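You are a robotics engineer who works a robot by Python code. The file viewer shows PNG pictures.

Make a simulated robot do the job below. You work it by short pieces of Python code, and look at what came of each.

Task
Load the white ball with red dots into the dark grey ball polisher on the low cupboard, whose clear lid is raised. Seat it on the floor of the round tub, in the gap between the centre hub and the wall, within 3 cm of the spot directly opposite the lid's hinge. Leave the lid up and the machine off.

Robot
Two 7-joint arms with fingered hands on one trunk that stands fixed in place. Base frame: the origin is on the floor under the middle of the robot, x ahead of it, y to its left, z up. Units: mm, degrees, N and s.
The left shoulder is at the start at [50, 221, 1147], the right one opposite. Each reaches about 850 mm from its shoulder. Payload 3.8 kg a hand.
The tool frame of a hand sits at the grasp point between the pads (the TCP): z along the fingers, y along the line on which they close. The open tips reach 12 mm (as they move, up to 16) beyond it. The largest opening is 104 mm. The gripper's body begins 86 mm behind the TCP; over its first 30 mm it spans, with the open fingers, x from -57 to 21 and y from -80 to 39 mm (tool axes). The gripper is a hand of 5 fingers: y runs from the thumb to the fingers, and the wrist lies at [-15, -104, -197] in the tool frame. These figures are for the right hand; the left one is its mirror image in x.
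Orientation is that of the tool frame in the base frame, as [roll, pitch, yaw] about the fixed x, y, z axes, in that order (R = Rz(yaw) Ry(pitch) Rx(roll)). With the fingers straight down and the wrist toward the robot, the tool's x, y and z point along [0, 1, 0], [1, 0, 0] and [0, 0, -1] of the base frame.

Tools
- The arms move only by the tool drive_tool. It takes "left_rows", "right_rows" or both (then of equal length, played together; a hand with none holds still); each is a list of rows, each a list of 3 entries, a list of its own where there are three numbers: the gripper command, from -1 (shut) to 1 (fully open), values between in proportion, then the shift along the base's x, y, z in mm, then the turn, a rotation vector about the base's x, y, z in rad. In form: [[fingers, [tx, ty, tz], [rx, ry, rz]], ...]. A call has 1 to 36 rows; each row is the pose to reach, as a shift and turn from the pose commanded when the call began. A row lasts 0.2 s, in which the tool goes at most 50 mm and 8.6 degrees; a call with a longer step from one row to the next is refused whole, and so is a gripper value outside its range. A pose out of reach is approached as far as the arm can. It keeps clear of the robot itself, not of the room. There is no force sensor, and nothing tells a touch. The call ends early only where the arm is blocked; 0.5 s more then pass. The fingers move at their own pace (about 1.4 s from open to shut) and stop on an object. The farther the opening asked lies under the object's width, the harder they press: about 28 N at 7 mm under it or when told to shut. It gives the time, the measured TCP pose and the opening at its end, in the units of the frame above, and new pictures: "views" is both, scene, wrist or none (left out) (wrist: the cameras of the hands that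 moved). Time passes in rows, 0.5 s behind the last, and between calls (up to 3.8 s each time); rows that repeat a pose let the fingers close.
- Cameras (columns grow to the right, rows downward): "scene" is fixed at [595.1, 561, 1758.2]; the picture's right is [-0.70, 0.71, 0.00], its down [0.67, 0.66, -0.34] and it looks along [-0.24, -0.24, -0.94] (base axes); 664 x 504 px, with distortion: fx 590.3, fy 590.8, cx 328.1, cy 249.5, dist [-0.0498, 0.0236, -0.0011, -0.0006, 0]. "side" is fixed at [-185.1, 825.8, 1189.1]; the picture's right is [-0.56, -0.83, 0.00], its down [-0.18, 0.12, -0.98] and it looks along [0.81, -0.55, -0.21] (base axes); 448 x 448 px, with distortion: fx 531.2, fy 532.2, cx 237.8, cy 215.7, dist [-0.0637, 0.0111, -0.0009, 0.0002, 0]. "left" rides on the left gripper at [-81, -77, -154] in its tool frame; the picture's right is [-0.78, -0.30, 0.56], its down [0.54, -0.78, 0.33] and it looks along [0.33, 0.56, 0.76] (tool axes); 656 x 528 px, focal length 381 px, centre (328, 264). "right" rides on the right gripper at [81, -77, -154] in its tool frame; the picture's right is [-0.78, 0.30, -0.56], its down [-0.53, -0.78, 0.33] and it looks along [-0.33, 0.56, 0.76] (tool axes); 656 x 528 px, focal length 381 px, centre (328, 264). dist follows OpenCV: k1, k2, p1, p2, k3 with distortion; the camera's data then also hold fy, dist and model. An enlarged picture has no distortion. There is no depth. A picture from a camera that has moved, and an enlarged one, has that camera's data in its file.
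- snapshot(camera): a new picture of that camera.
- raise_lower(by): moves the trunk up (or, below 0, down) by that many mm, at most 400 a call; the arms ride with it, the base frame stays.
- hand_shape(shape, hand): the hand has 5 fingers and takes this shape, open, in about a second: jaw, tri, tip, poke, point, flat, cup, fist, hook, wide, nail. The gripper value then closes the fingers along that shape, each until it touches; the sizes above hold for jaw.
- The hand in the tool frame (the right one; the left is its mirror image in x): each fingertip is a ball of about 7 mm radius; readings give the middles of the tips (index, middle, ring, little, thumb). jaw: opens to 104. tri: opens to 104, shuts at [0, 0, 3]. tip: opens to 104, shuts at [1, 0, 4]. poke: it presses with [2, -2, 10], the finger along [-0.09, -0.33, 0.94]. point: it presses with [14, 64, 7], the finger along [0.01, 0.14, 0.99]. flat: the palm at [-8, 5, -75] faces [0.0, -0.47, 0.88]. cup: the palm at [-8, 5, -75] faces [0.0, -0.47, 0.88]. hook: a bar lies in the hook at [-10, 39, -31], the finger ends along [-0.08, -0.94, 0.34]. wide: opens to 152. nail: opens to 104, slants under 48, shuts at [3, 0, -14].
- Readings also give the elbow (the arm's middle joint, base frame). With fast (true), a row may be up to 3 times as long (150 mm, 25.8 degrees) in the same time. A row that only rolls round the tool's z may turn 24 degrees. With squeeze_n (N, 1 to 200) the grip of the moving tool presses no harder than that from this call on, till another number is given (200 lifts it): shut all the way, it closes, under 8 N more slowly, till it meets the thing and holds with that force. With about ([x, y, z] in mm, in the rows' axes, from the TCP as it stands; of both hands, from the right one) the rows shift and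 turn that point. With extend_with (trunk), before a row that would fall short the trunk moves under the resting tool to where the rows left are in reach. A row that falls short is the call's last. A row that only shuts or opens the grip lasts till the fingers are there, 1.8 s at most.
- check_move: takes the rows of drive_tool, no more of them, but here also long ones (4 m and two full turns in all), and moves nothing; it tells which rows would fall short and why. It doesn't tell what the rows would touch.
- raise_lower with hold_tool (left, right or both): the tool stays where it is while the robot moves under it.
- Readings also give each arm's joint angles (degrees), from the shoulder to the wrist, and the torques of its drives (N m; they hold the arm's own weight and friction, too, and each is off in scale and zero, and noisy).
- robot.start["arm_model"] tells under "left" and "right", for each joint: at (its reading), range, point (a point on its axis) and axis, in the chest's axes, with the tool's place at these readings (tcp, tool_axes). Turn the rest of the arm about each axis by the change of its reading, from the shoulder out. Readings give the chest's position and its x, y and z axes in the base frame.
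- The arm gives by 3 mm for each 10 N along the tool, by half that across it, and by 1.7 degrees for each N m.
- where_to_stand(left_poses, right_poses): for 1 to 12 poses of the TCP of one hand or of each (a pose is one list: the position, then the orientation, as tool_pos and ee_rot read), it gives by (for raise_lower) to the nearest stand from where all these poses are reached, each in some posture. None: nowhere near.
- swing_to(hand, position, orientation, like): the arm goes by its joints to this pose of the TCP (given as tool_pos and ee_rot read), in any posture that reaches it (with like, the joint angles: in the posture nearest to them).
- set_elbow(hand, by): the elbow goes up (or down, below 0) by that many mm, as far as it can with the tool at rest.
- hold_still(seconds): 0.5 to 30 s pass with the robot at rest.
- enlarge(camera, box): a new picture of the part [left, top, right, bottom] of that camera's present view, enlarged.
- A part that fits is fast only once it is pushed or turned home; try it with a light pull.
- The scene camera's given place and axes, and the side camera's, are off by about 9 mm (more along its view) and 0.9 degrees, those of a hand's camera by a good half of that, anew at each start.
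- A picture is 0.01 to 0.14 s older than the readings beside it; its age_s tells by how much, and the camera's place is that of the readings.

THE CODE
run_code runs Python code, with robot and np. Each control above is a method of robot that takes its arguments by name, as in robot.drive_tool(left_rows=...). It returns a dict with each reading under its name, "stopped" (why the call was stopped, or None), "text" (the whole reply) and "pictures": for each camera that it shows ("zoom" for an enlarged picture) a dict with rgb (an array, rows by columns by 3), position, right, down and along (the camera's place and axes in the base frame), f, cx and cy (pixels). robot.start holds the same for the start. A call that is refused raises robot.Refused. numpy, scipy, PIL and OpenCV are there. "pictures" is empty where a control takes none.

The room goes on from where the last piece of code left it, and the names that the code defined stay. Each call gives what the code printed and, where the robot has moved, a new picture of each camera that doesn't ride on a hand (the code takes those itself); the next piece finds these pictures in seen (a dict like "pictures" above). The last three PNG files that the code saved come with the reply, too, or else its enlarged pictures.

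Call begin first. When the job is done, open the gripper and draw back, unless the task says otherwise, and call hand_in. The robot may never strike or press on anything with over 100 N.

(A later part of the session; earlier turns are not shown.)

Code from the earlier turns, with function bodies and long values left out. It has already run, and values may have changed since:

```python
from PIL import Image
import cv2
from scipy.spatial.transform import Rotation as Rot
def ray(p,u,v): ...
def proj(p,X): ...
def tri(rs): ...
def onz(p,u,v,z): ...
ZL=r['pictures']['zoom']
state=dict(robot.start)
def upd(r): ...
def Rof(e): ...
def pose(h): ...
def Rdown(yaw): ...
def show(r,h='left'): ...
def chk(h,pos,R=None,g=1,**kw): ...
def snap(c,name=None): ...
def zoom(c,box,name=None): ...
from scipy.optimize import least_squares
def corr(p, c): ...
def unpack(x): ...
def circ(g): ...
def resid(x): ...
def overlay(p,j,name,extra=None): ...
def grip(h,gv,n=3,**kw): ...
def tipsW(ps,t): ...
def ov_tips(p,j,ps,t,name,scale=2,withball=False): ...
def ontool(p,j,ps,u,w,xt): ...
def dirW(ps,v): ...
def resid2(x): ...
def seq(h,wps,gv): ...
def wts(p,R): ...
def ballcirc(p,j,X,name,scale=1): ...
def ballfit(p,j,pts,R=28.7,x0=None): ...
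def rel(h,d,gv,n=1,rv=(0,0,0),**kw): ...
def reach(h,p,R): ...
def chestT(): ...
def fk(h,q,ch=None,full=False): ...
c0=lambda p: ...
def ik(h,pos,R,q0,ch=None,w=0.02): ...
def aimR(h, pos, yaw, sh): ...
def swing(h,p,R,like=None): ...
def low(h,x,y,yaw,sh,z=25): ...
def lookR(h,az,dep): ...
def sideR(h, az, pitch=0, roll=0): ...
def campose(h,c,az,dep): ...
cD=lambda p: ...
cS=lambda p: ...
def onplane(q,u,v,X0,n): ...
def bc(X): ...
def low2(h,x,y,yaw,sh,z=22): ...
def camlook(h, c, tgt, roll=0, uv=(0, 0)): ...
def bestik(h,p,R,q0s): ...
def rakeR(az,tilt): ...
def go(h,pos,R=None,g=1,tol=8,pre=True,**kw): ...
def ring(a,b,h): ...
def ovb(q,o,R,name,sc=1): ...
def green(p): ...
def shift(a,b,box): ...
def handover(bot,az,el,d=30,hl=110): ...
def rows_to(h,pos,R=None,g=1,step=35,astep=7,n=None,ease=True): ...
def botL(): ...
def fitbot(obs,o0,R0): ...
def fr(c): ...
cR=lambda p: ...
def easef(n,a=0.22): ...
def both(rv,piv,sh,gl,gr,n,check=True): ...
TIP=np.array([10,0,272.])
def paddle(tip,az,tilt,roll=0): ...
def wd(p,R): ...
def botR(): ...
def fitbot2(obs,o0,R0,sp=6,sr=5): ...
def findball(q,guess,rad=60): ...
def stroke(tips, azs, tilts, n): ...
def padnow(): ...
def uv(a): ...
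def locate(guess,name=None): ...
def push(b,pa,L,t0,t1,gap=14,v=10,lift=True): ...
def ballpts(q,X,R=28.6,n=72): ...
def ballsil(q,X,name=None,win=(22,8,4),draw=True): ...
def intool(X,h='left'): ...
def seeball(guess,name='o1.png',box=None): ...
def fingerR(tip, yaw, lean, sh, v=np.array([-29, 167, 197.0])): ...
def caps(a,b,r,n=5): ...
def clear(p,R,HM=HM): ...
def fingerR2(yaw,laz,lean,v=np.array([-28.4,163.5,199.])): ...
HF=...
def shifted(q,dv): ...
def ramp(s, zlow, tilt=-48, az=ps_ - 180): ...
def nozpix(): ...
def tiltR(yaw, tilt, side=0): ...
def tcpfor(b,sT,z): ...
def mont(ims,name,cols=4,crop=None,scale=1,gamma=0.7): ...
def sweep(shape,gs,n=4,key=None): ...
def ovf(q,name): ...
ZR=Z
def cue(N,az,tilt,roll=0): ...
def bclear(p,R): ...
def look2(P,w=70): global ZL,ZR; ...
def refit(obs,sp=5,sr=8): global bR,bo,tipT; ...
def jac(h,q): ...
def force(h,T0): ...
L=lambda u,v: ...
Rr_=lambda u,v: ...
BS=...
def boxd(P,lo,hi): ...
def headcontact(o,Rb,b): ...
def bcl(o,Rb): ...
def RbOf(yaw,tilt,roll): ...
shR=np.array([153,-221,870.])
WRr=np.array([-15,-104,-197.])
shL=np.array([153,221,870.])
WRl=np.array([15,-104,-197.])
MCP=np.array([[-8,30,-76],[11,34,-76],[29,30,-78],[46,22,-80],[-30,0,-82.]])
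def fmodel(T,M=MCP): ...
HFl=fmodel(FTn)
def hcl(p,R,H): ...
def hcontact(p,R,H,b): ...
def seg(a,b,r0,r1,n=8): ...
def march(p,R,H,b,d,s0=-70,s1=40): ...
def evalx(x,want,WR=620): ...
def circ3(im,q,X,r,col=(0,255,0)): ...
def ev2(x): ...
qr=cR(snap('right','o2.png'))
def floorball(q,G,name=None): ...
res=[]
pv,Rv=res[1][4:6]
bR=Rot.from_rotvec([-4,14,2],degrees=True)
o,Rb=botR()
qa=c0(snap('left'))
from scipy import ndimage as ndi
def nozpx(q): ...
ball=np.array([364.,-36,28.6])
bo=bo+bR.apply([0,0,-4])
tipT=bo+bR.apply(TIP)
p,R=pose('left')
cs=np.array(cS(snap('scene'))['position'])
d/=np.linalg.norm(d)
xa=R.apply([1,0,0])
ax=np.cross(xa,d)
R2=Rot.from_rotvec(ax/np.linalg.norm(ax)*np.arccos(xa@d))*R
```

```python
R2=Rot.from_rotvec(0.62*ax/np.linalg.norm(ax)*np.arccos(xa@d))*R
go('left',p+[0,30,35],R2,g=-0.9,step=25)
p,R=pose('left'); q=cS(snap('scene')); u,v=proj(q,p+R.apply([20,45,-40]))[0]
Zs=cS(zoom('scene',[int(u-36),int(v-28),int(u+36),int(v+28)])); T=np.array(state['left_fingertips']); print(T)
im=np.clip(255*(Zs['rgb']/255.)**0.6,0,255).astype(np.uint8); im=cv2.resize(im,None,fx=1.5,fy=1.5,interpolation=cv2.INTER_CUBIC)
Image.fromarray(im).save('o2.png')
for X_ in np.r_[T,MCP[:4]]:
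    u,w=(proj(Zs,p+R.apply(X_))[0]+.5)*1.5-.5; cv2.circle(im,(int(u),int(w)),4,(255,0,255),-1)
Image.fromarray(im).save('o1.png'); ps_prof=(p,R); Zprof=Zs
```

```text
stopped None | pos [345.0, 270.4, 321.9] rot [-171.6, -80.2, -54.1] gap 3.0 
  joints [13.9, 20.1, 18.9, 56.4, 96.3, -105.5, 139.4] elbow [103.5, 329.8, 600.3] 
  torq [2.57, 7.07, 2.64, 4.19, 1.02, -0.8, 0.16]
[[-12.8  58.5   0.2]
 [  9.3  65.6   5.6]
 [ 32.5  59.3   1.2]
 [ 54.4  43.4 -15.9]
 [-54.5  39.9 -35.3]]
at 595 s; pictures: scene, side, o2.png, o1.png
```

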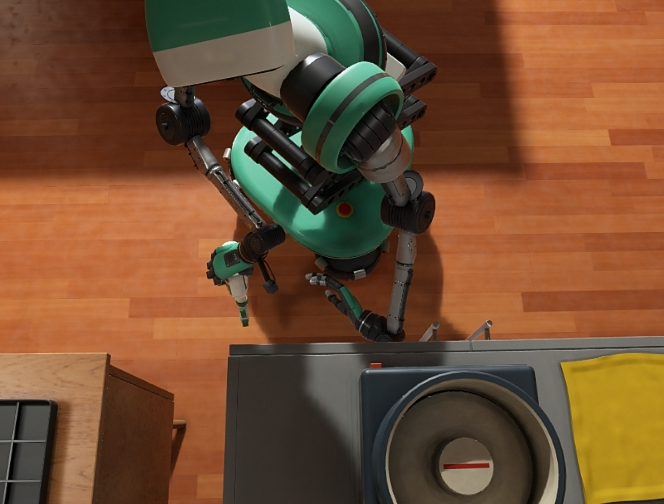

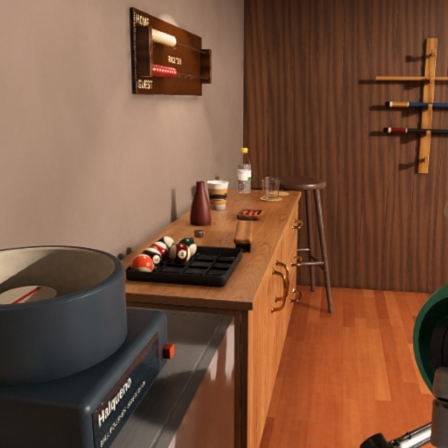

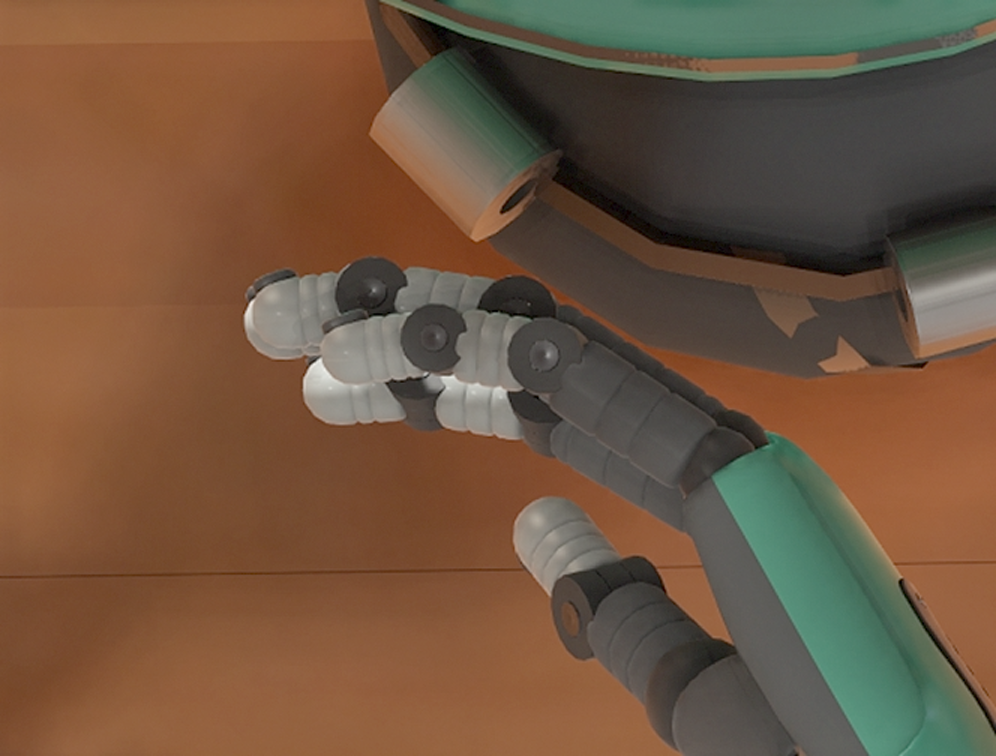

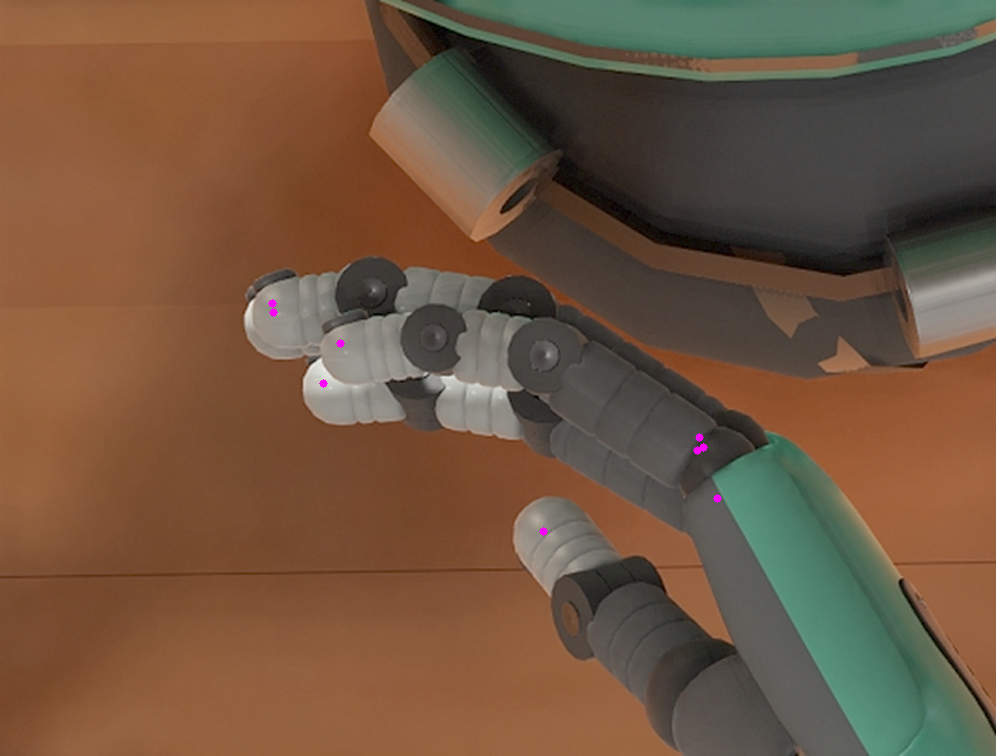

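```python
def bp(u,v,x):
    o,d=ray(Zprof,(u-12+.5)/1.5-.5,(v-10+.5)/1.5-.5); p,R=ps_prof; o=R.inv().apply(o-p); d=R.inv().apply(d); return (o+d*(x-o[0])/d[0]).round(1)
for nm,u,v,x in (('L tip',353,354,54.4),('L dip',433,339,53+8),('L pip',543,355,50.5+8),('L mcp',715,457,46+4),('R tip',283,312,32.5),('R dip',373,291,32+8),('R pip',517,308,31+8),('I tip',335,394,-12.8),('I dip',415,397,-12),('I pip',540,420,-10.5),('I mcp',715,500,-8),('T tip',550,535,-54.5),('T ip',612,608,-47),('T mcp',700,690,-32)):
    print(nm,bp(u,v,x))
```

```text
L tip [ 54.4  43.3 -16. ]
L dip [ 61.  43. -32.]
L pip [ 58.5  39.7 -51.7]
L mcp [ 50.   21.4 -81.6]
R tip [32.5 59.7  1.4]
R dip [ 40.   60.2 -16.9]
R pip [ 39.   55.6 -43.6]
I tip [-12.8  58.4   0.2]
I dip [-12.   56.6 -15.4]
I pip [-10.5  50.2 -39.7]
I mcp [ -8.   31.8 -73.2]
T tip [-54.5  41.3 -34.3]
T ip [-47.   23.6 -47.5]
T mcp [-32.    2.1 -66.6]
at 595 s; pictures: none, as the robot has not moved
```

```python
CJ=[np.array(x,float) for x in ([[-12.8,58.5,0.2],[-12,56.6,-15.4],[-10.5,50.2,-39.7],[-8,31.8,-73.2]],[[9.3,65.6,5.6],[9.7,65,-13.5],[10,59.5,-41.5],[11,35,-79]],[[32.5,59.3,1.2],[32,59.5,-17],[31,55.3,-43.6],[29,32,-78]],[[54.4,43.4,-15.9],[53,43,-32],[50.5,39.7,-51.7],[46,21.4,-81.6]])]
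H=[]
for J_ in CJ: H+=seg(J_[0],J_[1],7,7.5,9)+seg(J_[1],J_[2],7.5,8,11)+seg(J_[2],J_[3],8,9,13)
NF=len(H)
H+=seg([-54.5,40.5,-35],[-47,23.6,-47.5],7.5,9,6)+seg([-47,23.6,-47.5],[-32,2,-66.6],9,11,6)+seg([-32,2,-66.6],[-8,-42,-112],15,17,8)
for k in np.linspace(0,1,5): H+=seg(np.array([-6,22,-84])*(1-k)+np.array([-4,-50,-122])*k,np.array([46,12,-90])*(1-k)+np.array([36,-52,-124])*k,13+6*k,13+6*k,6)
H+=[list(x) for x in HF[-6:]]
HC=np.array(H)
def seat(x,z):
    W=HC[:NF]; d2=(W[:,3]+28.6)**2-(W[:,0]-x)**2-(W[:,2]-z)**2; m=d2>0; return (W[m,1]-np.sqrt(d2[m])).min()
for z in (5,0,-5,-12,-20,-30):
    ys=[seat(x,z) for x in np.arange(-10,41,2.5)]; print(z,np.round(ys,1))
```

```text
5 [23.3 23.6 24.1 24.8 25.6 26.7 28.  29.7 29.9 30.  28.5 27.2 26.2 25.3
 24.7 24.3 24.  23.9 22.1 20.1 18.4]
0 [22.5 22.8 23.3 23.9 24.7 25.8 27.1 28.7 29.6 29.8 28.2 27.  25.9 25.1
 24.5 24.  22.9 20.3 18.1 16.4 15. ]
-5 [21.8 22.  22.4 23.  23.9 24.9 26.2 27.7 29.3 29.5 28.1 26.8 25.8 25.
 24.3 22.8 19.9 17.5 15.6 14.  12.7]
-12 [20.1 20.3 20.7 21.2 22.  23.  24.3 25.8 27.5 28.5 27.8 26.6 25.6 24.8
 23.7 20.4 17.8 15.6 13.8 12.3 11.1]
-20 [17.8 17.9 18.3 18.8 19.6 20.5 21.7 23.1 24.8 26.8 26.5 25.3 24.3 23.5
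 22.1 19.1 16.6 14.6 12.9 11.5 10.3]
-30 [13.5 13.6 13.9 14.3 15.  16.  17.1 18.6 20.4 22.5 23.4 23.1 22.  21.2
 19.5 16.7 14.5 12.7 11.1  9.9  8.8]
at 595 s; pictures: none, as the robot has not moved
```

```python
BT=np.array([11.5,28.5,-12]); BB=np.array([22,-41.3,258.])
def Lpose(c,psi,th,B=BT): R=tiltR(psi,th); return np.array(c,float)-R.apply(B),R
def Bpose(c,psi,t,rho=0,B=BB):
    Rb=RbOf(psi-180,t,rho); o=np.array(c,float)-Rb.apply(B); R=Rb*bR.inv(); return o-R.apply(bo),R,o,Rb
PATH=[(46.4,42,-27),(62,50,-22),(85,62,-14),(120,76,-5),(165,92,0),(210,105,0),(265,118,0)]
out=[]
for cx in range(280,361,10):
  for cy in range(120,301,20):
    for psi in range(80,151,10):
        wl=[];wr=[];cl=[];cb=[]
        for z,th,t in PATH:
            p,R=Lpose([cx,cy,z],psi,th); wl.append(np.linalg.norm(p+R.apply(WRl)-shL)); cl.append(hcl(p,R,HC)[:3].min())
            pr_,Rr2,o,Rb=Bpose([cx,cy,z],psi,t); wr.append(np.linalg.norm(pr_+Rr2.apply(WRr)-shR)); cb.append(np.hypot(*(o+Rb.apply(BS))[:,:2].T).min()-292)
        sc=min((621-max(wl))*2,(618-max(wr))*1.5,min(cl),min(cb))
        out.append((round(sc,1),cx,cy,psi,np.round(wl),round(max(wr)),round(min(cl)),round(min(cb))))
out.sort(key=lambda x:-x[0])
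for x in out[:14]: print(x)
```

```text
(np.float64(9.4), 320, 200, 120, array([616., 604., 596., 593., 600., 605., 602.]), 608, 35, 12)
(np.float64(5.0), 310, 220, 120, array([614., 603., 596., 595., 604., 610., 608.]), 615, 35, 13)
(np.float64(4.7), 310, 180, 130, array([614., 599., 589., 584., 589., 592., 589.]), 611, 9, 5)
(np.float64(4.6), 320, 180, 120, array([617., 603., 594., 590., 596., 600., 597.]), 598, 25, 5)
(np.float64(4.4), 320, 180, 130, array([616., 601., 591., 585., 589., 593., 590.]), 615, 16, 14)
(np.float64(4.3), 330, 200, 120, array([619., 606., 598., 595., 601., 606., 603.]), 613, 44, 22)
(np.float64(3.9), 320, 160, 130, array([617., 602., 590., 583., 586., 589., 586.]), 605, 4, 8)
(np.float64(3.8), 300, 220, 120, array([612., 601., 595., 594., 603., 609., 607.]), 611, 26, 4)
(np.float64(3.6), 330, 180, 120, array([619., 605., 596., 591., 597., 601., 598.]), 603, 34, 14)
(np.float64(3.4), 310, 200, 120, array([614., 601., 594., 592., 599., 604., 602.]), 604, 26, 3)
(np.float64(3.1), 320, 200, 110, array([617., 606., 600., 599., 608., 613., 612.]), 596, 36, 3)
(np.float64(3.1), 320, 220, 110, array([618., 607., 603., 603., 613., 619., 618.]), 611, 45, 10)
(np.float64(2.9), 330, 160, 130, array([620., 604., 592., 584., 587., 590., 586.]), 610, 13, 17)
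(np.float64(2.3), 330, 200, 110, array([620., 608., 602., 601., 609., 615., 613.]), 599, 44, 13)
at 595 s; pictures: none, as the robot has not moved
```

```python
SC=np.array([320.,200,46.4]); PSI=120
p,R=Lpose(SC+[0,0,110]+uv(PSI)*30,PSI,45)
go('left',p,R,g=-0.9,step=25,astep=7)
def Bfloor(b,psi,t,rho,gap,xb=12,zc=3):
    # head's side face `gap` short of the ball b, lowest point zc over the floor
    Rb=RbOf(psi-180,t,rho); o=np.array([0,0,zc-Rb.apply(BS)[:,2].min()]); o=o+np.r_[(b-uv(psi)*70-(o+Rb.apply([xb,0,259])))[:2],0]
    for it in range(8): d,n,C=headcontact(o,Rb,b); o=o+uv(psi)*d
    o=o-uv(psi)*gap; R=Rb*bR.inv(); return o-R.apply(bo),R,o,Rb,n,C
qr0=np.array(state['right_joint angles'])
for psi in (92,100):
  for t,rho in ((-5,-6),(-15,-6)):
    for s in (-20,40,100,160):
        p,R,o,Rb,n,C=Bfloor(ball,psi,t,rho,-s,zc=5); q,e1,e2=ik('right',p,R,qr0); print(psi,t,s,p.round(),q.round(),round(e1,1),np.round(bcl(o,Rb)),n.round(2),C.round())
```

```text
stopped None | pos [329.4, 206.8, 166.7] rot [-134.9, -0.1, -150.1] gap 3.0 
  joints [2.6, 15.3, -10.3, 82.4, 19.0, -47.2, 124.3] elbow [46.6, 291.6, 606.1] 
  torq [0.56, 2.94, 1.03, 5.31, -0.1, 0.2, -0.03]
92 -5 -20 [ 397. -116.  218.] [ 49.  10. -62.  60.  15. -96. 127.] 0.0 [ 45. 245.   5.] [-0.03  1.    0.09] [ 12. -12. 256.]
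92 -5 40 [394. -56. 218.] [ 51.  -1. -63.  50.  14. -95. 129.] 0.0 [ 29. 200.   5.] [-0.03  1.    0.09] [ 12. -12. 256.]
92 -5 100 [392.   4. 218.] [ 56. -14. -64.  32.  14. -90. 131.] 0.0 [ 22. 160.   5.] [-0.03  1.    0.09] [ 12. -12. 256.]
92 -5 160 [390.  64. 218.] [ 63. -20. -90.  26.  41. -83. 139.] 10.4 [ 28. 130.   5.] [-0.03  1.    0.09] [ 12. -12. 256.]
92 -15 -20 [ 398. -150.  212.] [ 46.  20. -58.  69.  23. -88. 120.] 0.0 [ 55. 247.   5.] [-0.03  0.97  0.26] [ 12. -12. 264.]
92 -15 40 [396. -90. 212.] [ 47.  11. -59.  63.  20. -89. 123.] 0.0 [ 35. 202.   5.] [-0.03  0.97  0.26] [ 12. -12. 264.]
92 -15 100 [394. -30. 212.] [ 49.   1. -60.  54.  18. -89. 126.] 0.0 [ 24. 162.   5.] [-0.03  0.97  0.26] [ 12. -12. 264.]
92 -15 160 [391.  30. 212.] [ 53. -11. -62.  39.  17. -85. 127.] 0.0 [ 24. 131.   5.] [-0.03  0.97  0.26] [ 12. -12. 264.]
100 -5 -20 [ 407. -111.  218.] [ 51.   8. -65.  59.  14. -94. 122.] 0.0 [ 56. 254.   5.] [-0.17  0.98  0.09] [ 12. -12. 256.]
100 -5 40 [397. -52. 218.] [ 52.  -1. -66.  50.  13. -94. 125.] 0.0 [ 32. 204.   5.] [-0.17  0.98  0.09] [ 12. -12. 256.]
100 -5 100 [387.   8. 218.] [ 55. -14. -68.  34.  12. -90. 127.] 0.0 [ 17. 158.   5.] [-0.17  0.98  0.09] [ 12. -12. 256.]
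100 -5 160 [376.  67. 218.] [ 61. -20. -90.  28.  35. -85. 135.] 8.9 [ 12. 118.   5.] [-0.17  0.98  0.09] [ 12. -12. 256.]
100 -15 -20 [ 413. -144.  212.] [ 49.  18. -61.  66.  22. -87. 114.] 0.0 [ 69. 257.   5.] [-0.17  0.95  0.26] [ 12. -12. 264.]
100 -15 40 [403. -85. 212.] [ 49.  10. -62.  61.  19. -88. 118.] 0.0 [ 41. 206.   5.] [-0.17  0.95  0.26] [ 12. -12. 264.]
100 -15 100 [392. -26. 212.] [ 50.   1. -64.  53.  17. -88. 121.] 0.0 [ 22. 160.   5.] [-0.17  0.95  0.26] [ 12. -12. 264.]
100 -15 160 [382.  33. 212.] [ 53. -11. -65.  40.  16. -86. 123.] 0.0 [ 13. 120.   5.] [-0.17  0.95  0.26] [ 12. -12. 264.]
at 599 s; pictures: scene, side
```

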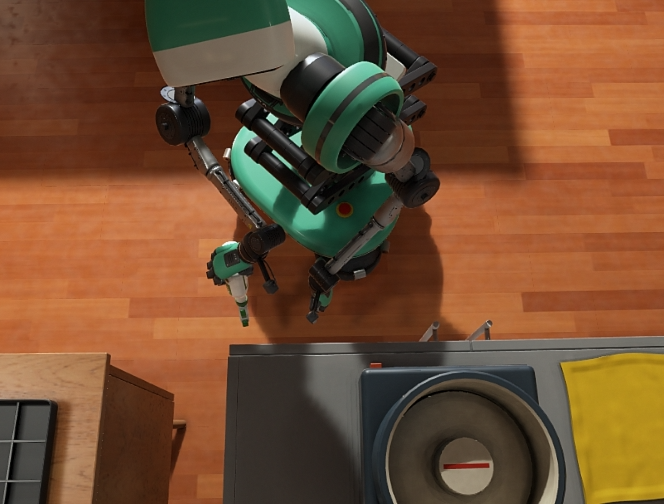

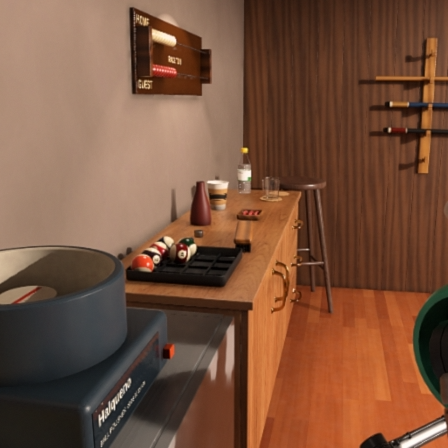

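```python
ql=np.array(state['left_joint angles']); qr_=np.array([53,-11,-65,40,16,-86,123.])
def armpts(h,q):
    p_,R_,P_=fk(h,q,full=True); return P_
for z,th,t in PATH:
    c=np.r_[SC[:2],z]; pl_,Rl_=Lpose(c,PSI,th); pr_,Rr2,o,Rb=Bpose(c,PSI,t,-3)
    ql,e1,e2=ik('left',pl_,Rl_,ql); qr_,f1,f2=ik('right',pr_,Rr2,qr_)
    WL=pl_+Rl_.apply(HC[:,:3]); PL=armpts('left',ql); WL2=np.r_[WL,[PL[3]*(1-k)+PL[5]*k for k in np.linspace(0,1,8)]]; rl=np.r_[HC[:,3],[40]*8]
    HR=HC*[-1,1,1,1]; WR_=pr_+Rr2.apply(HR[-36:,:3]); Bw=o+Rb.apply(BS)
    dh=(np.linalg.norm(WL2[:,None]-WR_[None],axis=2)-rl[:,None]-HR[-36:,3][None]).min(); db=(np.linalg.norm(WL2[:,None]-Bw[None],axis=2)-rl[:,None]).min()
    print(z,th,t,'L',ql.round(),round(e1,1),'R',qr_.round(),round(f1,1),'hands',round(dh),'bottle-left',round(db),'base',np.round(bcl(o,Rb)))
```

```text
46.4 42 -27 L [ 30.   4. -14.  29.  17. -25. 119.] 0.0 R [ 62. -20. -86.  22.  39. -66. 106.] 1.4 hands 115 bottle-left 28 base [32. 89. 11.]
62 50 -22 L [ 23.   8. -15.  40.  37. -26. 104.] 0.0 R [ 63. -19. -89.  32.  36. -76. 114.] 0.0 hands 124 bottle-left 27 base [30. 84. 30.]
85 62 -14 L [ 18.  10.  -6.  46.  64. -30.  73.] 0.0 R [ 62. -20. -90.  40.  30. -88. 123.] 2.5 hands 131 bottle-left 25 base [25. 80. 59.]
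120 76 -5 L [ 14.   9.   4.  47.  83. -43.  50.] 0.0 R [  62.  -20.  -90.   52.   24. -101.  130.] 11.4 hands 129 bottle-left 22 base [ 22.  81. 102.]
165 92 0 L [ 15.  10.  11.  43.  95. -61.  36.] 0.0 R [  63.  -20.  -90.   61.   24. -111.  134.] 16.8 hands 135 bottle-left 17 base [ 20.  92. 151.]
210 105 0 L [ 16.  11.  14.  39. 102. -75.  31.] 0.0 R [  76.  -20.  -98.   67.   45. -112.  143.] 13.2 hands 151 bottle-left 10 base [ 20. 112. 196.]
265 118 0 L [ 14.  12.  16.  41. 108. -87.  31.] 0.0 R [  90.  -20. -102.   75.   64. -112.  150.] 13.2 hands 171 bottle-left 3 base [ 20. 141. 251.]
at 599 s; pictures: none, as the robot has not moved
```

```python
BB=np.array([22,41.3,258.])
def Bpose(c,psi,t,rho=0,B=BB):
    Rb=RbOf(psi,-t,rho); o=np.array(c,float)-Rb.apply(B); R=Rb*bR.inv(); return o-R.apply(bo),R,o,Rb
def Bfloor(b,psi,t,rho,gap,xb=12,zc=3):
    Rb=RbOf(psi,-t,rho); o=np.array([0,0,zc-Rb.apply(BS)[:,2].min()]); o=o+np.r_[(b-uv(psi)*70-(o+Rb.apply([xb,0,259])))[:2],0]
    for it in range(8): d,n,C=headcontact(o,Rb,b); o=o+uv(psi)*d
    o=o-uv(psi)*gap; R=Rb*bR.inv(); return o-R.apply(bo),R,o,Rb,n,C
for rho in (0,4):
  ql=np.array(state['left_joint angles']); qr_=np.array([40,0,-50,70,0,-50,-30.])
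  for z,th,t in PATH:
    c=np.r_[SC[:2],z]; pl_,Rl_=Lpose(c,PSI,th); pr_,Rr2,o,Rb=Bpose(c,PSI,t,rho)
    ql,e1,e2=ik('left',pl_,Rl_,ql); qr_,f1,f2=ik('right',pr_,Rr2,qr_)
    WL=pl_+Rl_.apply(HC[:,:3]); PL=armpts('left',ql); WL2=np.r_[WL,[PL[3]*(1-k)+PL[5]*k for k in np.linspace(0,1,8)]]; rl=np.r_[HC[:,3],[40]*8]
    HR=HC*[-1,1,1,1]; WR_=pr_+Rr2.apply(HR[-36:,:3]); Bw=o+Rb.apply(BS)
    dh=(np.linalg.norm(WL2[:,None]-WR_[None],axis=2)-rl[:,None]-HR[-36:,3][None]).min(); db=(np.linalg.norm(WL2[:,None]-Bw[None],axis=2)-rl[:,None]).min()
    print(z,th,t,'R',qr_.round(),round(f1,1),'hands',round(dh),'bottle-left',round(db),'base',np.round(bcl(o,Rb)),'cam',WR_[-1].round(),'wr',WR_[-2].round())
qr_=np.array([40,0,-50,70,0,-50,-30.])
for s in (-20,60,160):
    p,R,o,Rb,n,C=Bfloor(ball,92,-8,3,-s,zc=5); qr_,e1,e2=ik('right',p,R,qr_); print(s,p.round(),qr_.round(),round(e1,1),np.round(bcl(o,Rb)),n.round(2),C.round(),(p+R.apply([81,-77,-154])).round())
```

```text
46.4 42 -27 R [  45.  -11.  -12.   28.   61.  -67. -149.] 0.1 hands 109 bottle-left 28 base [ 67. 107.  12.] cam [345. -74. 290.] wr [439. -73. 344.]
62 50 -22 R [  32.  -10.  -17.   53.   53.  -68. -135.] 0.0 hands 120 bottle-left 27 base [ 64. 103.  31.] cam [334. -54. 326.] wr [426. -50. 384.]
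85 62 -14 R [  23.  -11.  -24.   71.   39.  -68. -120.] 0.0 hands 135 bottle-left 25 base [59. 98. 60.] cam [315. -21. 378.] wr [402.  -9. 442.]
120 76 -5 R [  17.  -13.  -32.   85.   22.  -70. -107.] 0.0 hands 138 bottle-left 22 base [ 48.  96. 103.] cam [291.  21. 439.] wr [373.  42. 507.]
165 92 0 R [ 14. -15. -38.  94.  11. -75. -98.] 0.0 hands 147 bottle-left 17 base [ 48. 102. 153.] cam [276.  46. 495.] wr [356.  72. 565.]
210 105 0 R [ 13. -16. -40. 101.   9. -82. -95.] 0.0 hands 162 bottle-left 10 base [ 48. 117. 198.] cam [276.  46. 540.] wr [356.  72. 610.]
265 118 0 R [ 13. -18. -43. 109.   7. -91. -92.] 0.0 hands 173 bottle-left 3 base [ 48. 145. 253.] cam [276.  46. 595.] wr [356.  72. 665.]
46.4 42 -27 R [  55.  -15.   -5.   11.   56.  -65. -151.] 3.4 hands 107 bottle-left 27 base [ 77. 107.   9.] cam [367. -65. 296.] wr [464. -60. 345.]
62 50 -22 R [  38.  -15.  -12.   44.   47.  -70. -134.] 0.0 hands 119 bottle-left 26 base [ 75. 102.  28.] cam [356. -45. 333.] wr [450. -36. 386.]
85 62 -14 R [  28.  -16.  -19.   65.   34.  -72. -120.] 0.0 hands 134 bottle-left 24 base [59. 97. 58.] cam [336. -10. 385.] wr [426.   5. 443.]
120 76 -5 R [  21.  -18.  -29.   79.   19.  -74. -106.] 0.0 hands 141 bottle-left 22 base [ 48.  95. 101.] cam [311.  32. 446.] wr [397.  56. 508.]
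165 92 0 R [ 17. -20. -35.  88.  10. -79. -98.] 0.0 hands 152 bottle-left 16 base [ 47. 102. 150.] cam [297.  57. 502.] wr [380.  86. 566.]
210 105 0 R [ 17. -20. -38.  96.   9. -86. -94.] 0.0 hands 167 bottle-left 9 base [ 47. 117. 195.] cam [297.  57. 547.] wr [380.  86. 611.]
265 118 0 R [ 18. -20. -42. 103.   9. -94. -89.] 0.0 hands 180 bottle-left 2 base [ 47. 146. 250.] cam [297.  57. 602.] wr [380.  86. 666.]
-20 [ 368. -121.  217.] [  14.   24.  -23.   83.   69.  -46. -112.] 0.0 [ 62. 250.   5.] [-0.03  0.99  0.14] [ 12.  12. 255.] [ 263. -217.  343.]
60 [366. -41. 217.] [  15.   16.  -28.   82.   57.  -44. -103.] 0.0 [ 42. 191.   5.] [-0.03  0.99  0.14] [ 12.  12. 255.] [ 260. -137.  343.]
160 [362.  59. 217.] [ 18.   3. -33.  76.  42. -41. -95.] 0.0 [ 42. 135.   5.] [-0.03  0.99  0.14] [ 12.  12. 255.] [257. -37. 343.]
at 599 s; pictures: none, as the robot has not moved
```

```python
def Bhang(tip,yaw,tilt=0,rho=0):
    Rb=RbOf(yaw,tilt,rho); o=np.array(tip,float)-Rb.apply(TIP); R=Rb*bR.inv(); return o-R.apply(bo),R
go('right',*Bhang([460,-70,130],-10),g=-1,step=25,astep=6)
go('right',*Bhang([450,-110,120],45),g=-1,step=25,astep=7)
go('right',*Bhang([420,-130,110],92),g=-1,step=25,astep=7)
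qr=cR(snap('right')); ovf(qr,'o3.png'); print(nozpx(qr),proj(qr,ball))
p,R,o,Rb,n,C=Bfloor(ball,92,-10,0,22,zc=7)
c=chk('right',p+[0,0,60],R,g=-1)
```

```text
stopped None | pos [462.7, -59.2, 343.1] rot [-175.5, 15.4, 84.4] gap 40.3 
  joints [67.8, 25.0, -92.5, 99.1, 4.1, -89.9, 87.7] elbow [316.5, -316.8, 649.4] 
  torq [11.16, -2.62, 6.64, 6.44, -1.35, -0.64, 0.06]
stopped None | pos [445.3, -100.0, 332.3] rot [-175.6, 15.6, 139.7] gap 41.4 
  joints [80.4, 45.8, -111.0, 111.1, -3.2, -48.3, 56.7] elbow [315.2, -413.1, 716.4] 
  torq [10.9, 1.13, 7.24, 5.68, -1.12, 0.14, 0.02]
stopped None | pos [409.4, -126.4, 325.0] rot [-175.2, 16.2, -173.7] gap 41.1 
  joints [100.9, 48.5, -135.1, 108.8, 0.7, -11.8, 26.4] elbow [343.7, -427.0, 779.8] 
  torq [11.66, 0.85, 5.8, 4.73, -0.23, 0.95, 0.05]
[(114.7, 309.8, 434), (147.2, 319.0, 491), (174.0, 347.7, 565)] [[144.38 241.98]]
every row is in reach
right fingertips at the last pose, as now bent (base frame): [[349.0, -101.0, 275.0], [366.0, -99.0, 281.0], [381.0, -98.0, 289.0], [393.0, -102.0, 304.0], [361.0, -162.0, 272.0]]
at 606 s; pictures: scene, side, o3.png
```

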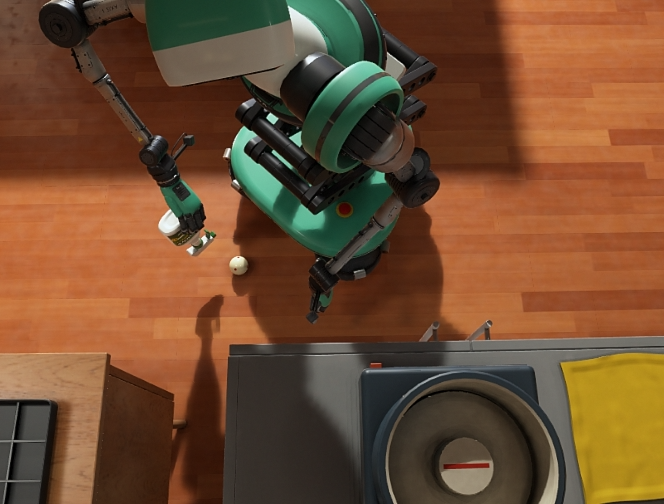

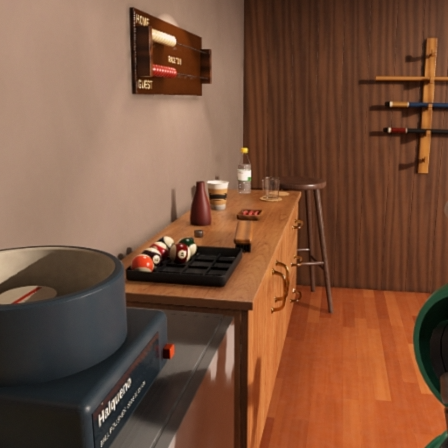

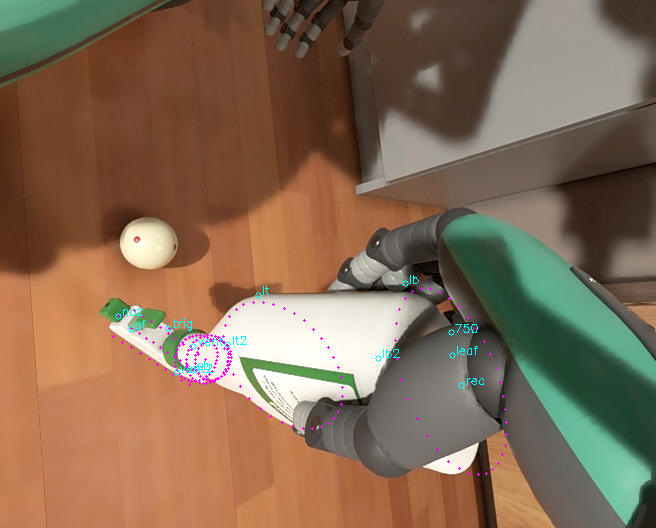

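```python
for i in range(3):
    print(state['t'],nozpx(snap('right')),state['right_fingertips']); r=upd(robot.hold_still(seconds=1.5))
print(state['t'],nozpx(snap('right')))
q=cS(snap('scene')); u,v=proj(q,pose('right')[0])[0]; Zs=zoom('scene',[int(u-45),int(v-36),int(u+45),int(v+36)],'o2.png')
q=c0(snap('left')); ovf(q,'o1.png')
```

```text
606.3 [(114.7, 309.8, 433), (147.1, 319.0, 490), (174.1, 347.6, 565)] [[7.6, 28.9, 3.9], [-10.2, 30.1, 3.8], [-28.5, 30.0, 0.5], [-42.7, 26.5, -11.2], [0.2, -33.2, 2.5]]
607.8 [(115.8, 311.1, 437), (148.3, 319.9, 470), (174.6, 348.6, 549)] [[7.6, 28.9, 3.9], [-10.2, 30.1, 3.8], [-28.5, 30.0, 0.5], [-42.7, 26.5, -11.2], [0.2, -33.2, 2.5]]
609.3 [(112.3, 310.7, 445), (145.0, 319.8, 506), (172.4, 348.2, 584)] [[6.2, 29.9, 4.2], [-9.6, 30.6, 3.7], [-28.5, 30.0, 0.5], [-42.9, 27.4, -12.2], [0.2, -33.2, 2.5]]
610.8 [(112.3, 310.7, 444), (145.1, 319.8, 501), (172.3, 348.1, 583)]
at 611 s; pictures: scene, side, o2.png, o1.png
```

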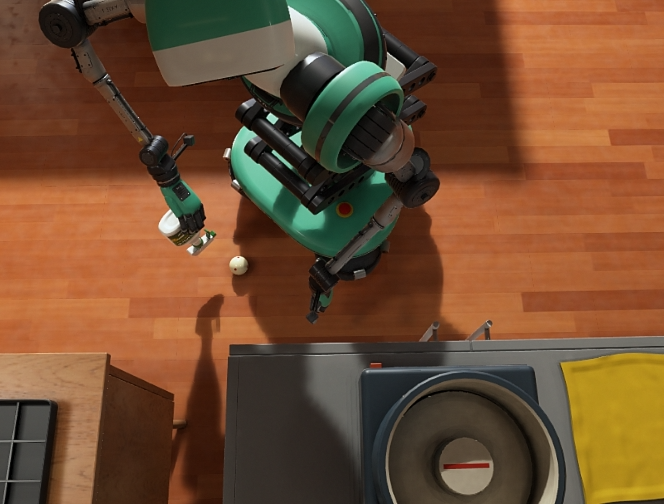

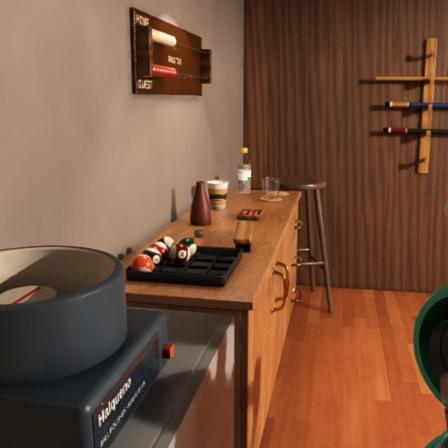

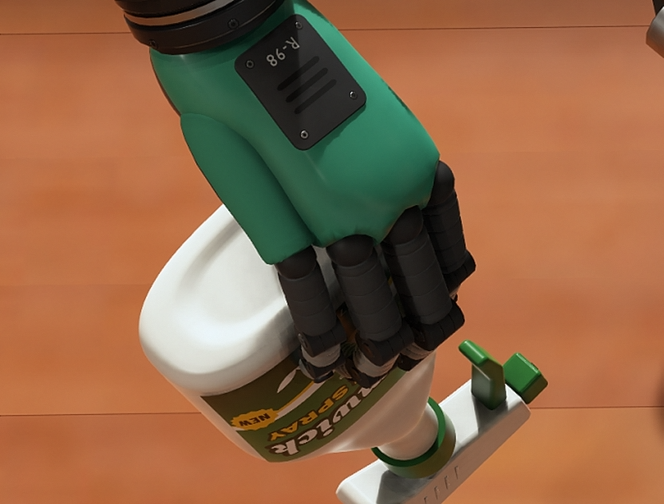

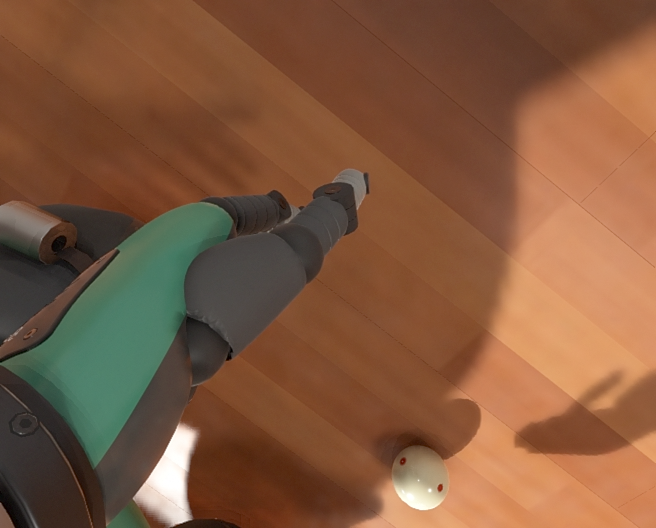

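```python
bo_ref,bR_ref=bo.copy(),bR; BL_REF=np.array([(126.3,321.4),(158.3,327.6),(184.4,359.4)]); BP=np.array([[52,0,258.],[38,0,218],[12,-2,217]]); PIN=np.array([-5,0,3.])
def track(q=None,verbose=True):
    global bo,bR,tipT
    q=q or cR(snap('right')); p,R=pose('right'); b=nozpx(q)
    b=[x for x in b if x[1]>285]
    if len(b)<3: print('track: blobs',b); return q
    b=np.array(b)[:3,:2]
    def mod(x): D=Rot.from_rotvec(x,degrees=True); return PIN+D.apply(bo_ref-PIN),D*bR_ref
    def px(x): o_,R_=mod(x); return proj(q,p+R.apply(o_+R_.apply(BP)))
    off=BL_REF-px(np.zeros(3)); w=np.array([[1],[0.7],[0.4]])
    s=least_squares(lambda x:np.r_[((px(x)+off-b)*w).ravel(),x[2]*0.4],np.zeros(3))
    bo,bR=mod(s.x); tipT=bo+bR.apply(TIP)
    if verbose: print('track',s.x.round(1),'res',np.abs(s.fun).max().round(1),'tip',np.round(padnow()[0],1))
    return q
q=track(); ovf(q,'o3.png')
bR_=floorball(cR(zoom('right',[104,205,194,280])),ball); bL_=floorball(c0(zoom('left',[375,440,465,515])),ball)
ball=(bR_+bL_)/2
p,R,o,Rb,n,C=Bfloor(ball,92,-8,4,25,zc=14)
go('right',p+[0,0,55],R,g=-1,step=22); track()
p,R,o,Rb,n,C=Bfloor(ball,92,-8,4,25,zc=10)
go('right',p,R,g=-1,step=12); track()
T0=np.array(state['right_joint torques'])
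for i in range(7):
    r=rel('right',[0,0,-2.5],-1,1); F=force('right',T0); o,Rb=botR(); print(i,F,'low',bcl(o,Rb)[2].round(1))
    if F[2]>4: break
q=track(); ovf(q,'o3.png')
```

```text
track [-0.5  4.2 -0.7] res 1.2 tip [ 405.9 -130.1  112.4]
ball [369.15 -32.86  26.97] floor [368.86 -33.5   28.6 ] inl 70
ball [363.94 -35.41  27.11] floor [363.96 -33.8   28.6 ] inl 69
stopped None | pos [373.0, -124.2, 279.5] rot [176.6, 16.3, -175.8] gap 40.8 
  joints [74.3, 54.1, -113.0, 99.7, -12.5, -0.6, 24.7] elbow [276.5, -440.7, 725.1] 
  torq [8.3, 3.55, 5.26, 5.85, -0.09, 1.37, 0.01]
track [-0.8  5.7 -1.3] res 1.3 tip [361.8 -99.   69. ]
stopped None | pos [375.4, -123.6, 224.3] rot [176.6, 18.2, -176.8] gap 40.7 
  joints [57.7, 47.7, -97.2, 85.3, -15.9, 4.6, 19.4] elbow [247.3, -418.9, 673.6] 
  torq [7.49, 3.71, 4.56, 6.04, 0.03, 1.41, -0.1]
track [-0.8  6.5 -0.7] res 0.9 tip [368.7 -97.2  13.8]
stopped None | pos [375.1, -125.0, 221.2] rot [176.6, 18.1, -176.8] gap 40.3 
  joints [57.2, 47.4, -96.8, 84.5, -15.9, 5.0, 19.2] elbow [247.6, -415.6, 672.5] 
  torq [7.8, 3.06, 4.45, 5.57, 0.09, 1.59, 0.01]
0 [-1.2 -1.4  3. ] low 8.6
stopped None | pos [375.2, -124.8, 220.8] rot [176.6, 18.2, -176.9] gap 40.3 
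  joints [57.0, 47.3, -96.6, 84.3, -15.9, 5.1, 19.1] elbow [247.6, -415.6, 672.5] 
  torq [6.49, 3.96, 3.98, 4.78, 0.02, 1.16, -0.04]
1 [-0.3 -0.3  4.9] low 8.2
track [-0.6  7.3 -1.1] res 1.2 tip [365.9 -99.9  10.3]
at 615 s; pictures: scene, side, o3.png
```

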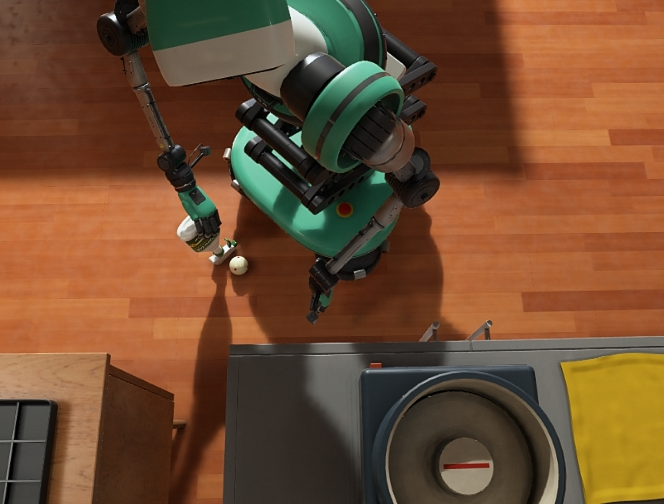

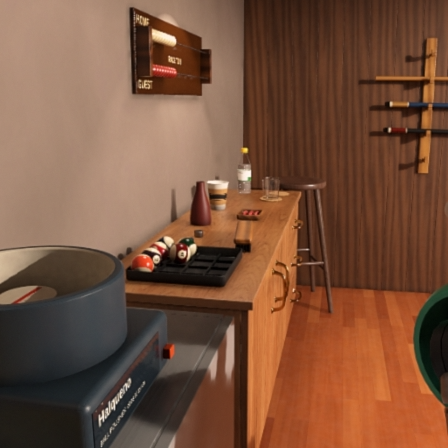

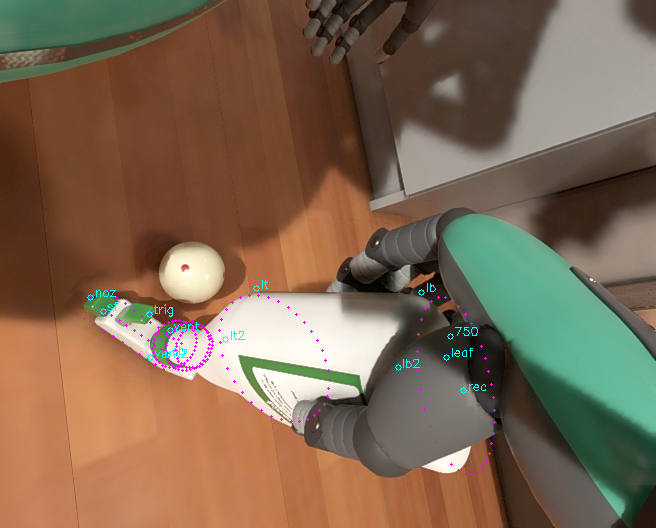

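```python
r=rel('right',[0,0,-2.5],-1,1); print(force('right',T0))
r=grip('right',-1,2,squeeze_n=7); print(force('right',T0)); track()
p,R=pose('right'); piv=p+R.apply([2,0,3]); ay=R.apply([0,1,0]); dn=botR()[1].apply([0,0,1])
rows=[]
for k in np.arange(1,9)/8:
    D=Rot.from_rotvec(ay*np.radians(15)*k); rows.append([-1,(piv+D.apply(p-piv)+dn*5*k-p).tolist(),D.as_rotvec().tolist()])
print(robot.check_move(right_rows=rows)['text'].split('\n')[0])
r=upd(robot.drive_tool(right_rows=rows)); show(r,'right'); print(force('right',T0))
r=grip('right',-1,2,squeeze_n=14); r=grip('right',-1,3,squeeze_n=200); print(force('right',T0))
q=track(); ovf(q,'o3.png'); print(bo,bR.as_rotvec(degrees=True),bcl(*botR()))
```

```text
stopped None | pos [375.3, -123.8, 218.7] rot [176.5, 18.2, -176.8] gap 40.4 
  joints [56.6, 47.2, -96.1, 84.1, -16.0, 5.3, 18.9] elbow [246.4, -415.2, 668.4] 
  torq [5.38, 3.94, 2.66, 2.94, -0.07, 0.61, -0.04]
[-1.2 -1.4 13.3]
grip -1 gap 45.9 [[7.2, 27.8, 4.1], [-10.6, 30.1, 4.4], [-28.0, 30.0, 0.1], [-44.5, 27.8, -12.4], [0.1, -35.2, 2.9]] None
[-0.8 -1.2 12.8]
track [-0.2  7.5 -1.4] res 1.2 tip [366.  -99.1   8. ]
every row is in reach
stopped None | pos [376.5, -122.6, 216.6] rot [176.4, 3.7, -176.1] gap 47.7 
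  joints [77.7, 39.3, -121.3, 77.9, -9.4, 12.8, 38.4] elbow [319.2, -385.7, 696.5] 
  torq [7.71, 2.44, 1.63, 1.62, -0.01, 0.12, 0.1]
[-4.8 -3.2 19.9]
grip -1 gap 47.2 [[6.5, 28.1, 4.0], [-10.2, 30.0, 2.5], [-28.0, 30.0, 0.1], [-44.1, 26.9, -11.6], [0.9, -34.7, 2.4]] None
grip -1 gap 42.2 [[7.1, 28.8, 4.2], [-10.3, 29.7, 2.4], [-28.0, 30.0, 0.1], [-43.5, 26.8, -12.0], [2.4, -33.7, 2.9]] None
[-4.9 -3.1 19.8]
track [-0.4 -7.6 -0.2] res 0.6 tip [368.1 -95.6   4.9]
[-28.61  -9.28 -54.59] [-4.61  8.36  3.3 ] (np.float64(68.25275943452885), np.float64(251.4118943333035), np.float64(2.5572141461211118))
at 621 s; pictures: scene, side, o3.png
```

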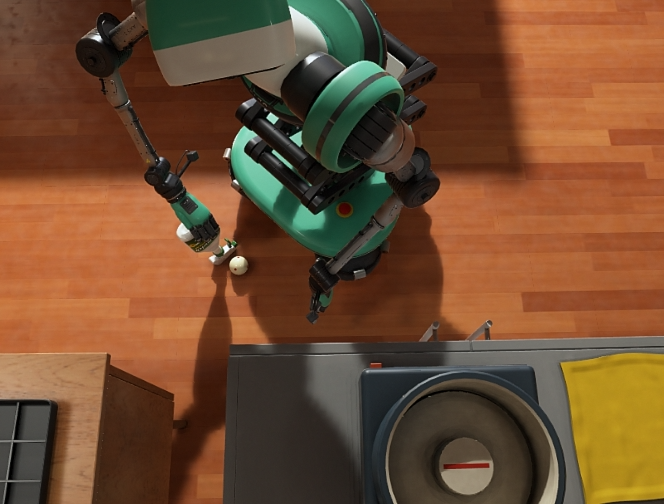

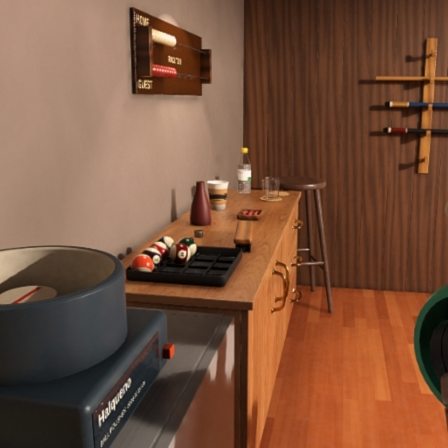

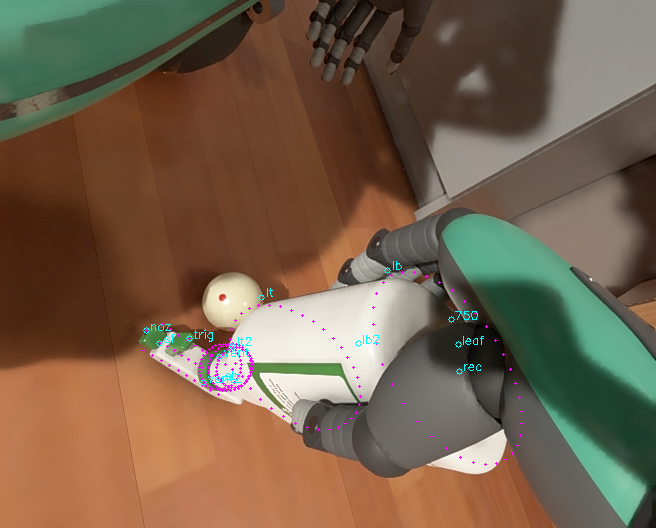

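```python
bo_ref=bo_ref+bR_ref.apply([0,0,2.5])
r=rel('right',[0,0,11],-1,2); print(force('right',T0)); track()
def pushB(b,psi,L,t=-8,rho=4,v=7,xb=15,gap=10,zc=4):
    p,R,o,Rb,n,C=Bfloor(b,psi,t,rho,gap,xb=xb,zc=zc); go('right',p,R,g=-1,step=10,astep=4); track()
    p,R,o,Rb,n,C=Bfloor(b,psi,t,rho,-L,xb=xb,zc=zc); print('end clear',np.round(bcl(o,Rb)))
    p0,R0=pose('right'); N=int(np.ceil((L+gap)/v)); ks=np.r_[0.5/N,np.arange(1.2,N-0.5,1)/N,1-0.35/N,1]
    rows=[[-1,((p-p0)*k).tolist(),((R*R0.inv()).as_rotvec()*k).tolist()] for k in ks]
    tx=robot.check_move(right_rows=rows)['text'].split('\n')[0]
    if 'every row' not in tx: raise RuntimeError(tx)
    r=upd(robot.drive_tool(right_rows=rows)); show(r,'right'); return track()
q=pushB(ball,92,148); ovf(q,'o3.png')
ql_=c0(snap('left','o2.png'))
```

```text
stopped None | pos [376.5, -124.8, 221.1] rot [176.5, 3.4, -176.2] gap 40.7 
  joints [79.3, 39.9, -122.6, 79.7, -9.5, 12.1, 39.4] elbow [323.9, -387.1, 699.4] 
  torq [10.74, 1.63, 4.64, 4.1, 0.25, 1.56, 0.07]
[-4.9 -3.1  6. ]
track [-0.7 -2.4 -1.4] res 0.9 tip [347.5 -99.6   9. ]
stopped None | pos [378.3, -107.6, 220.0] rot [176.8, 9.5, -176.2] gap 40.7 
  joints [72.9, 41.1, -115.1, 82.2, -11.8, 6.0, 32.9] elbow [304.2, -393.1, 685.9] 
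  torq [9.93, 1.67, 5.15, 4.76, 0.04, 1.49, -0.01]
track [-0.8 -1.4 -1.1] res 0.8 tip [368.1 -81.7   6.3]
end clear [ 49. 144.   4.]
stopped None | pos [369.5, 50.7, 218.3] rot [176.7, 10.8, -176.2] gap 40.8 
  joints [73.5, 18.5, -118.6, 75.6, -5.0, -7.8, 36.4] elbow [334.8, -291.4, 650.0] 
  torq [10.05, -3.14, 5.99, 5.48, -0.28, 1.22, -0.01]
track: blobs [(127.0, 323.8, 227), (165.7, 330.1, 159)]
at 628 s; pictures: scene, side, o3.png, o2.png
```

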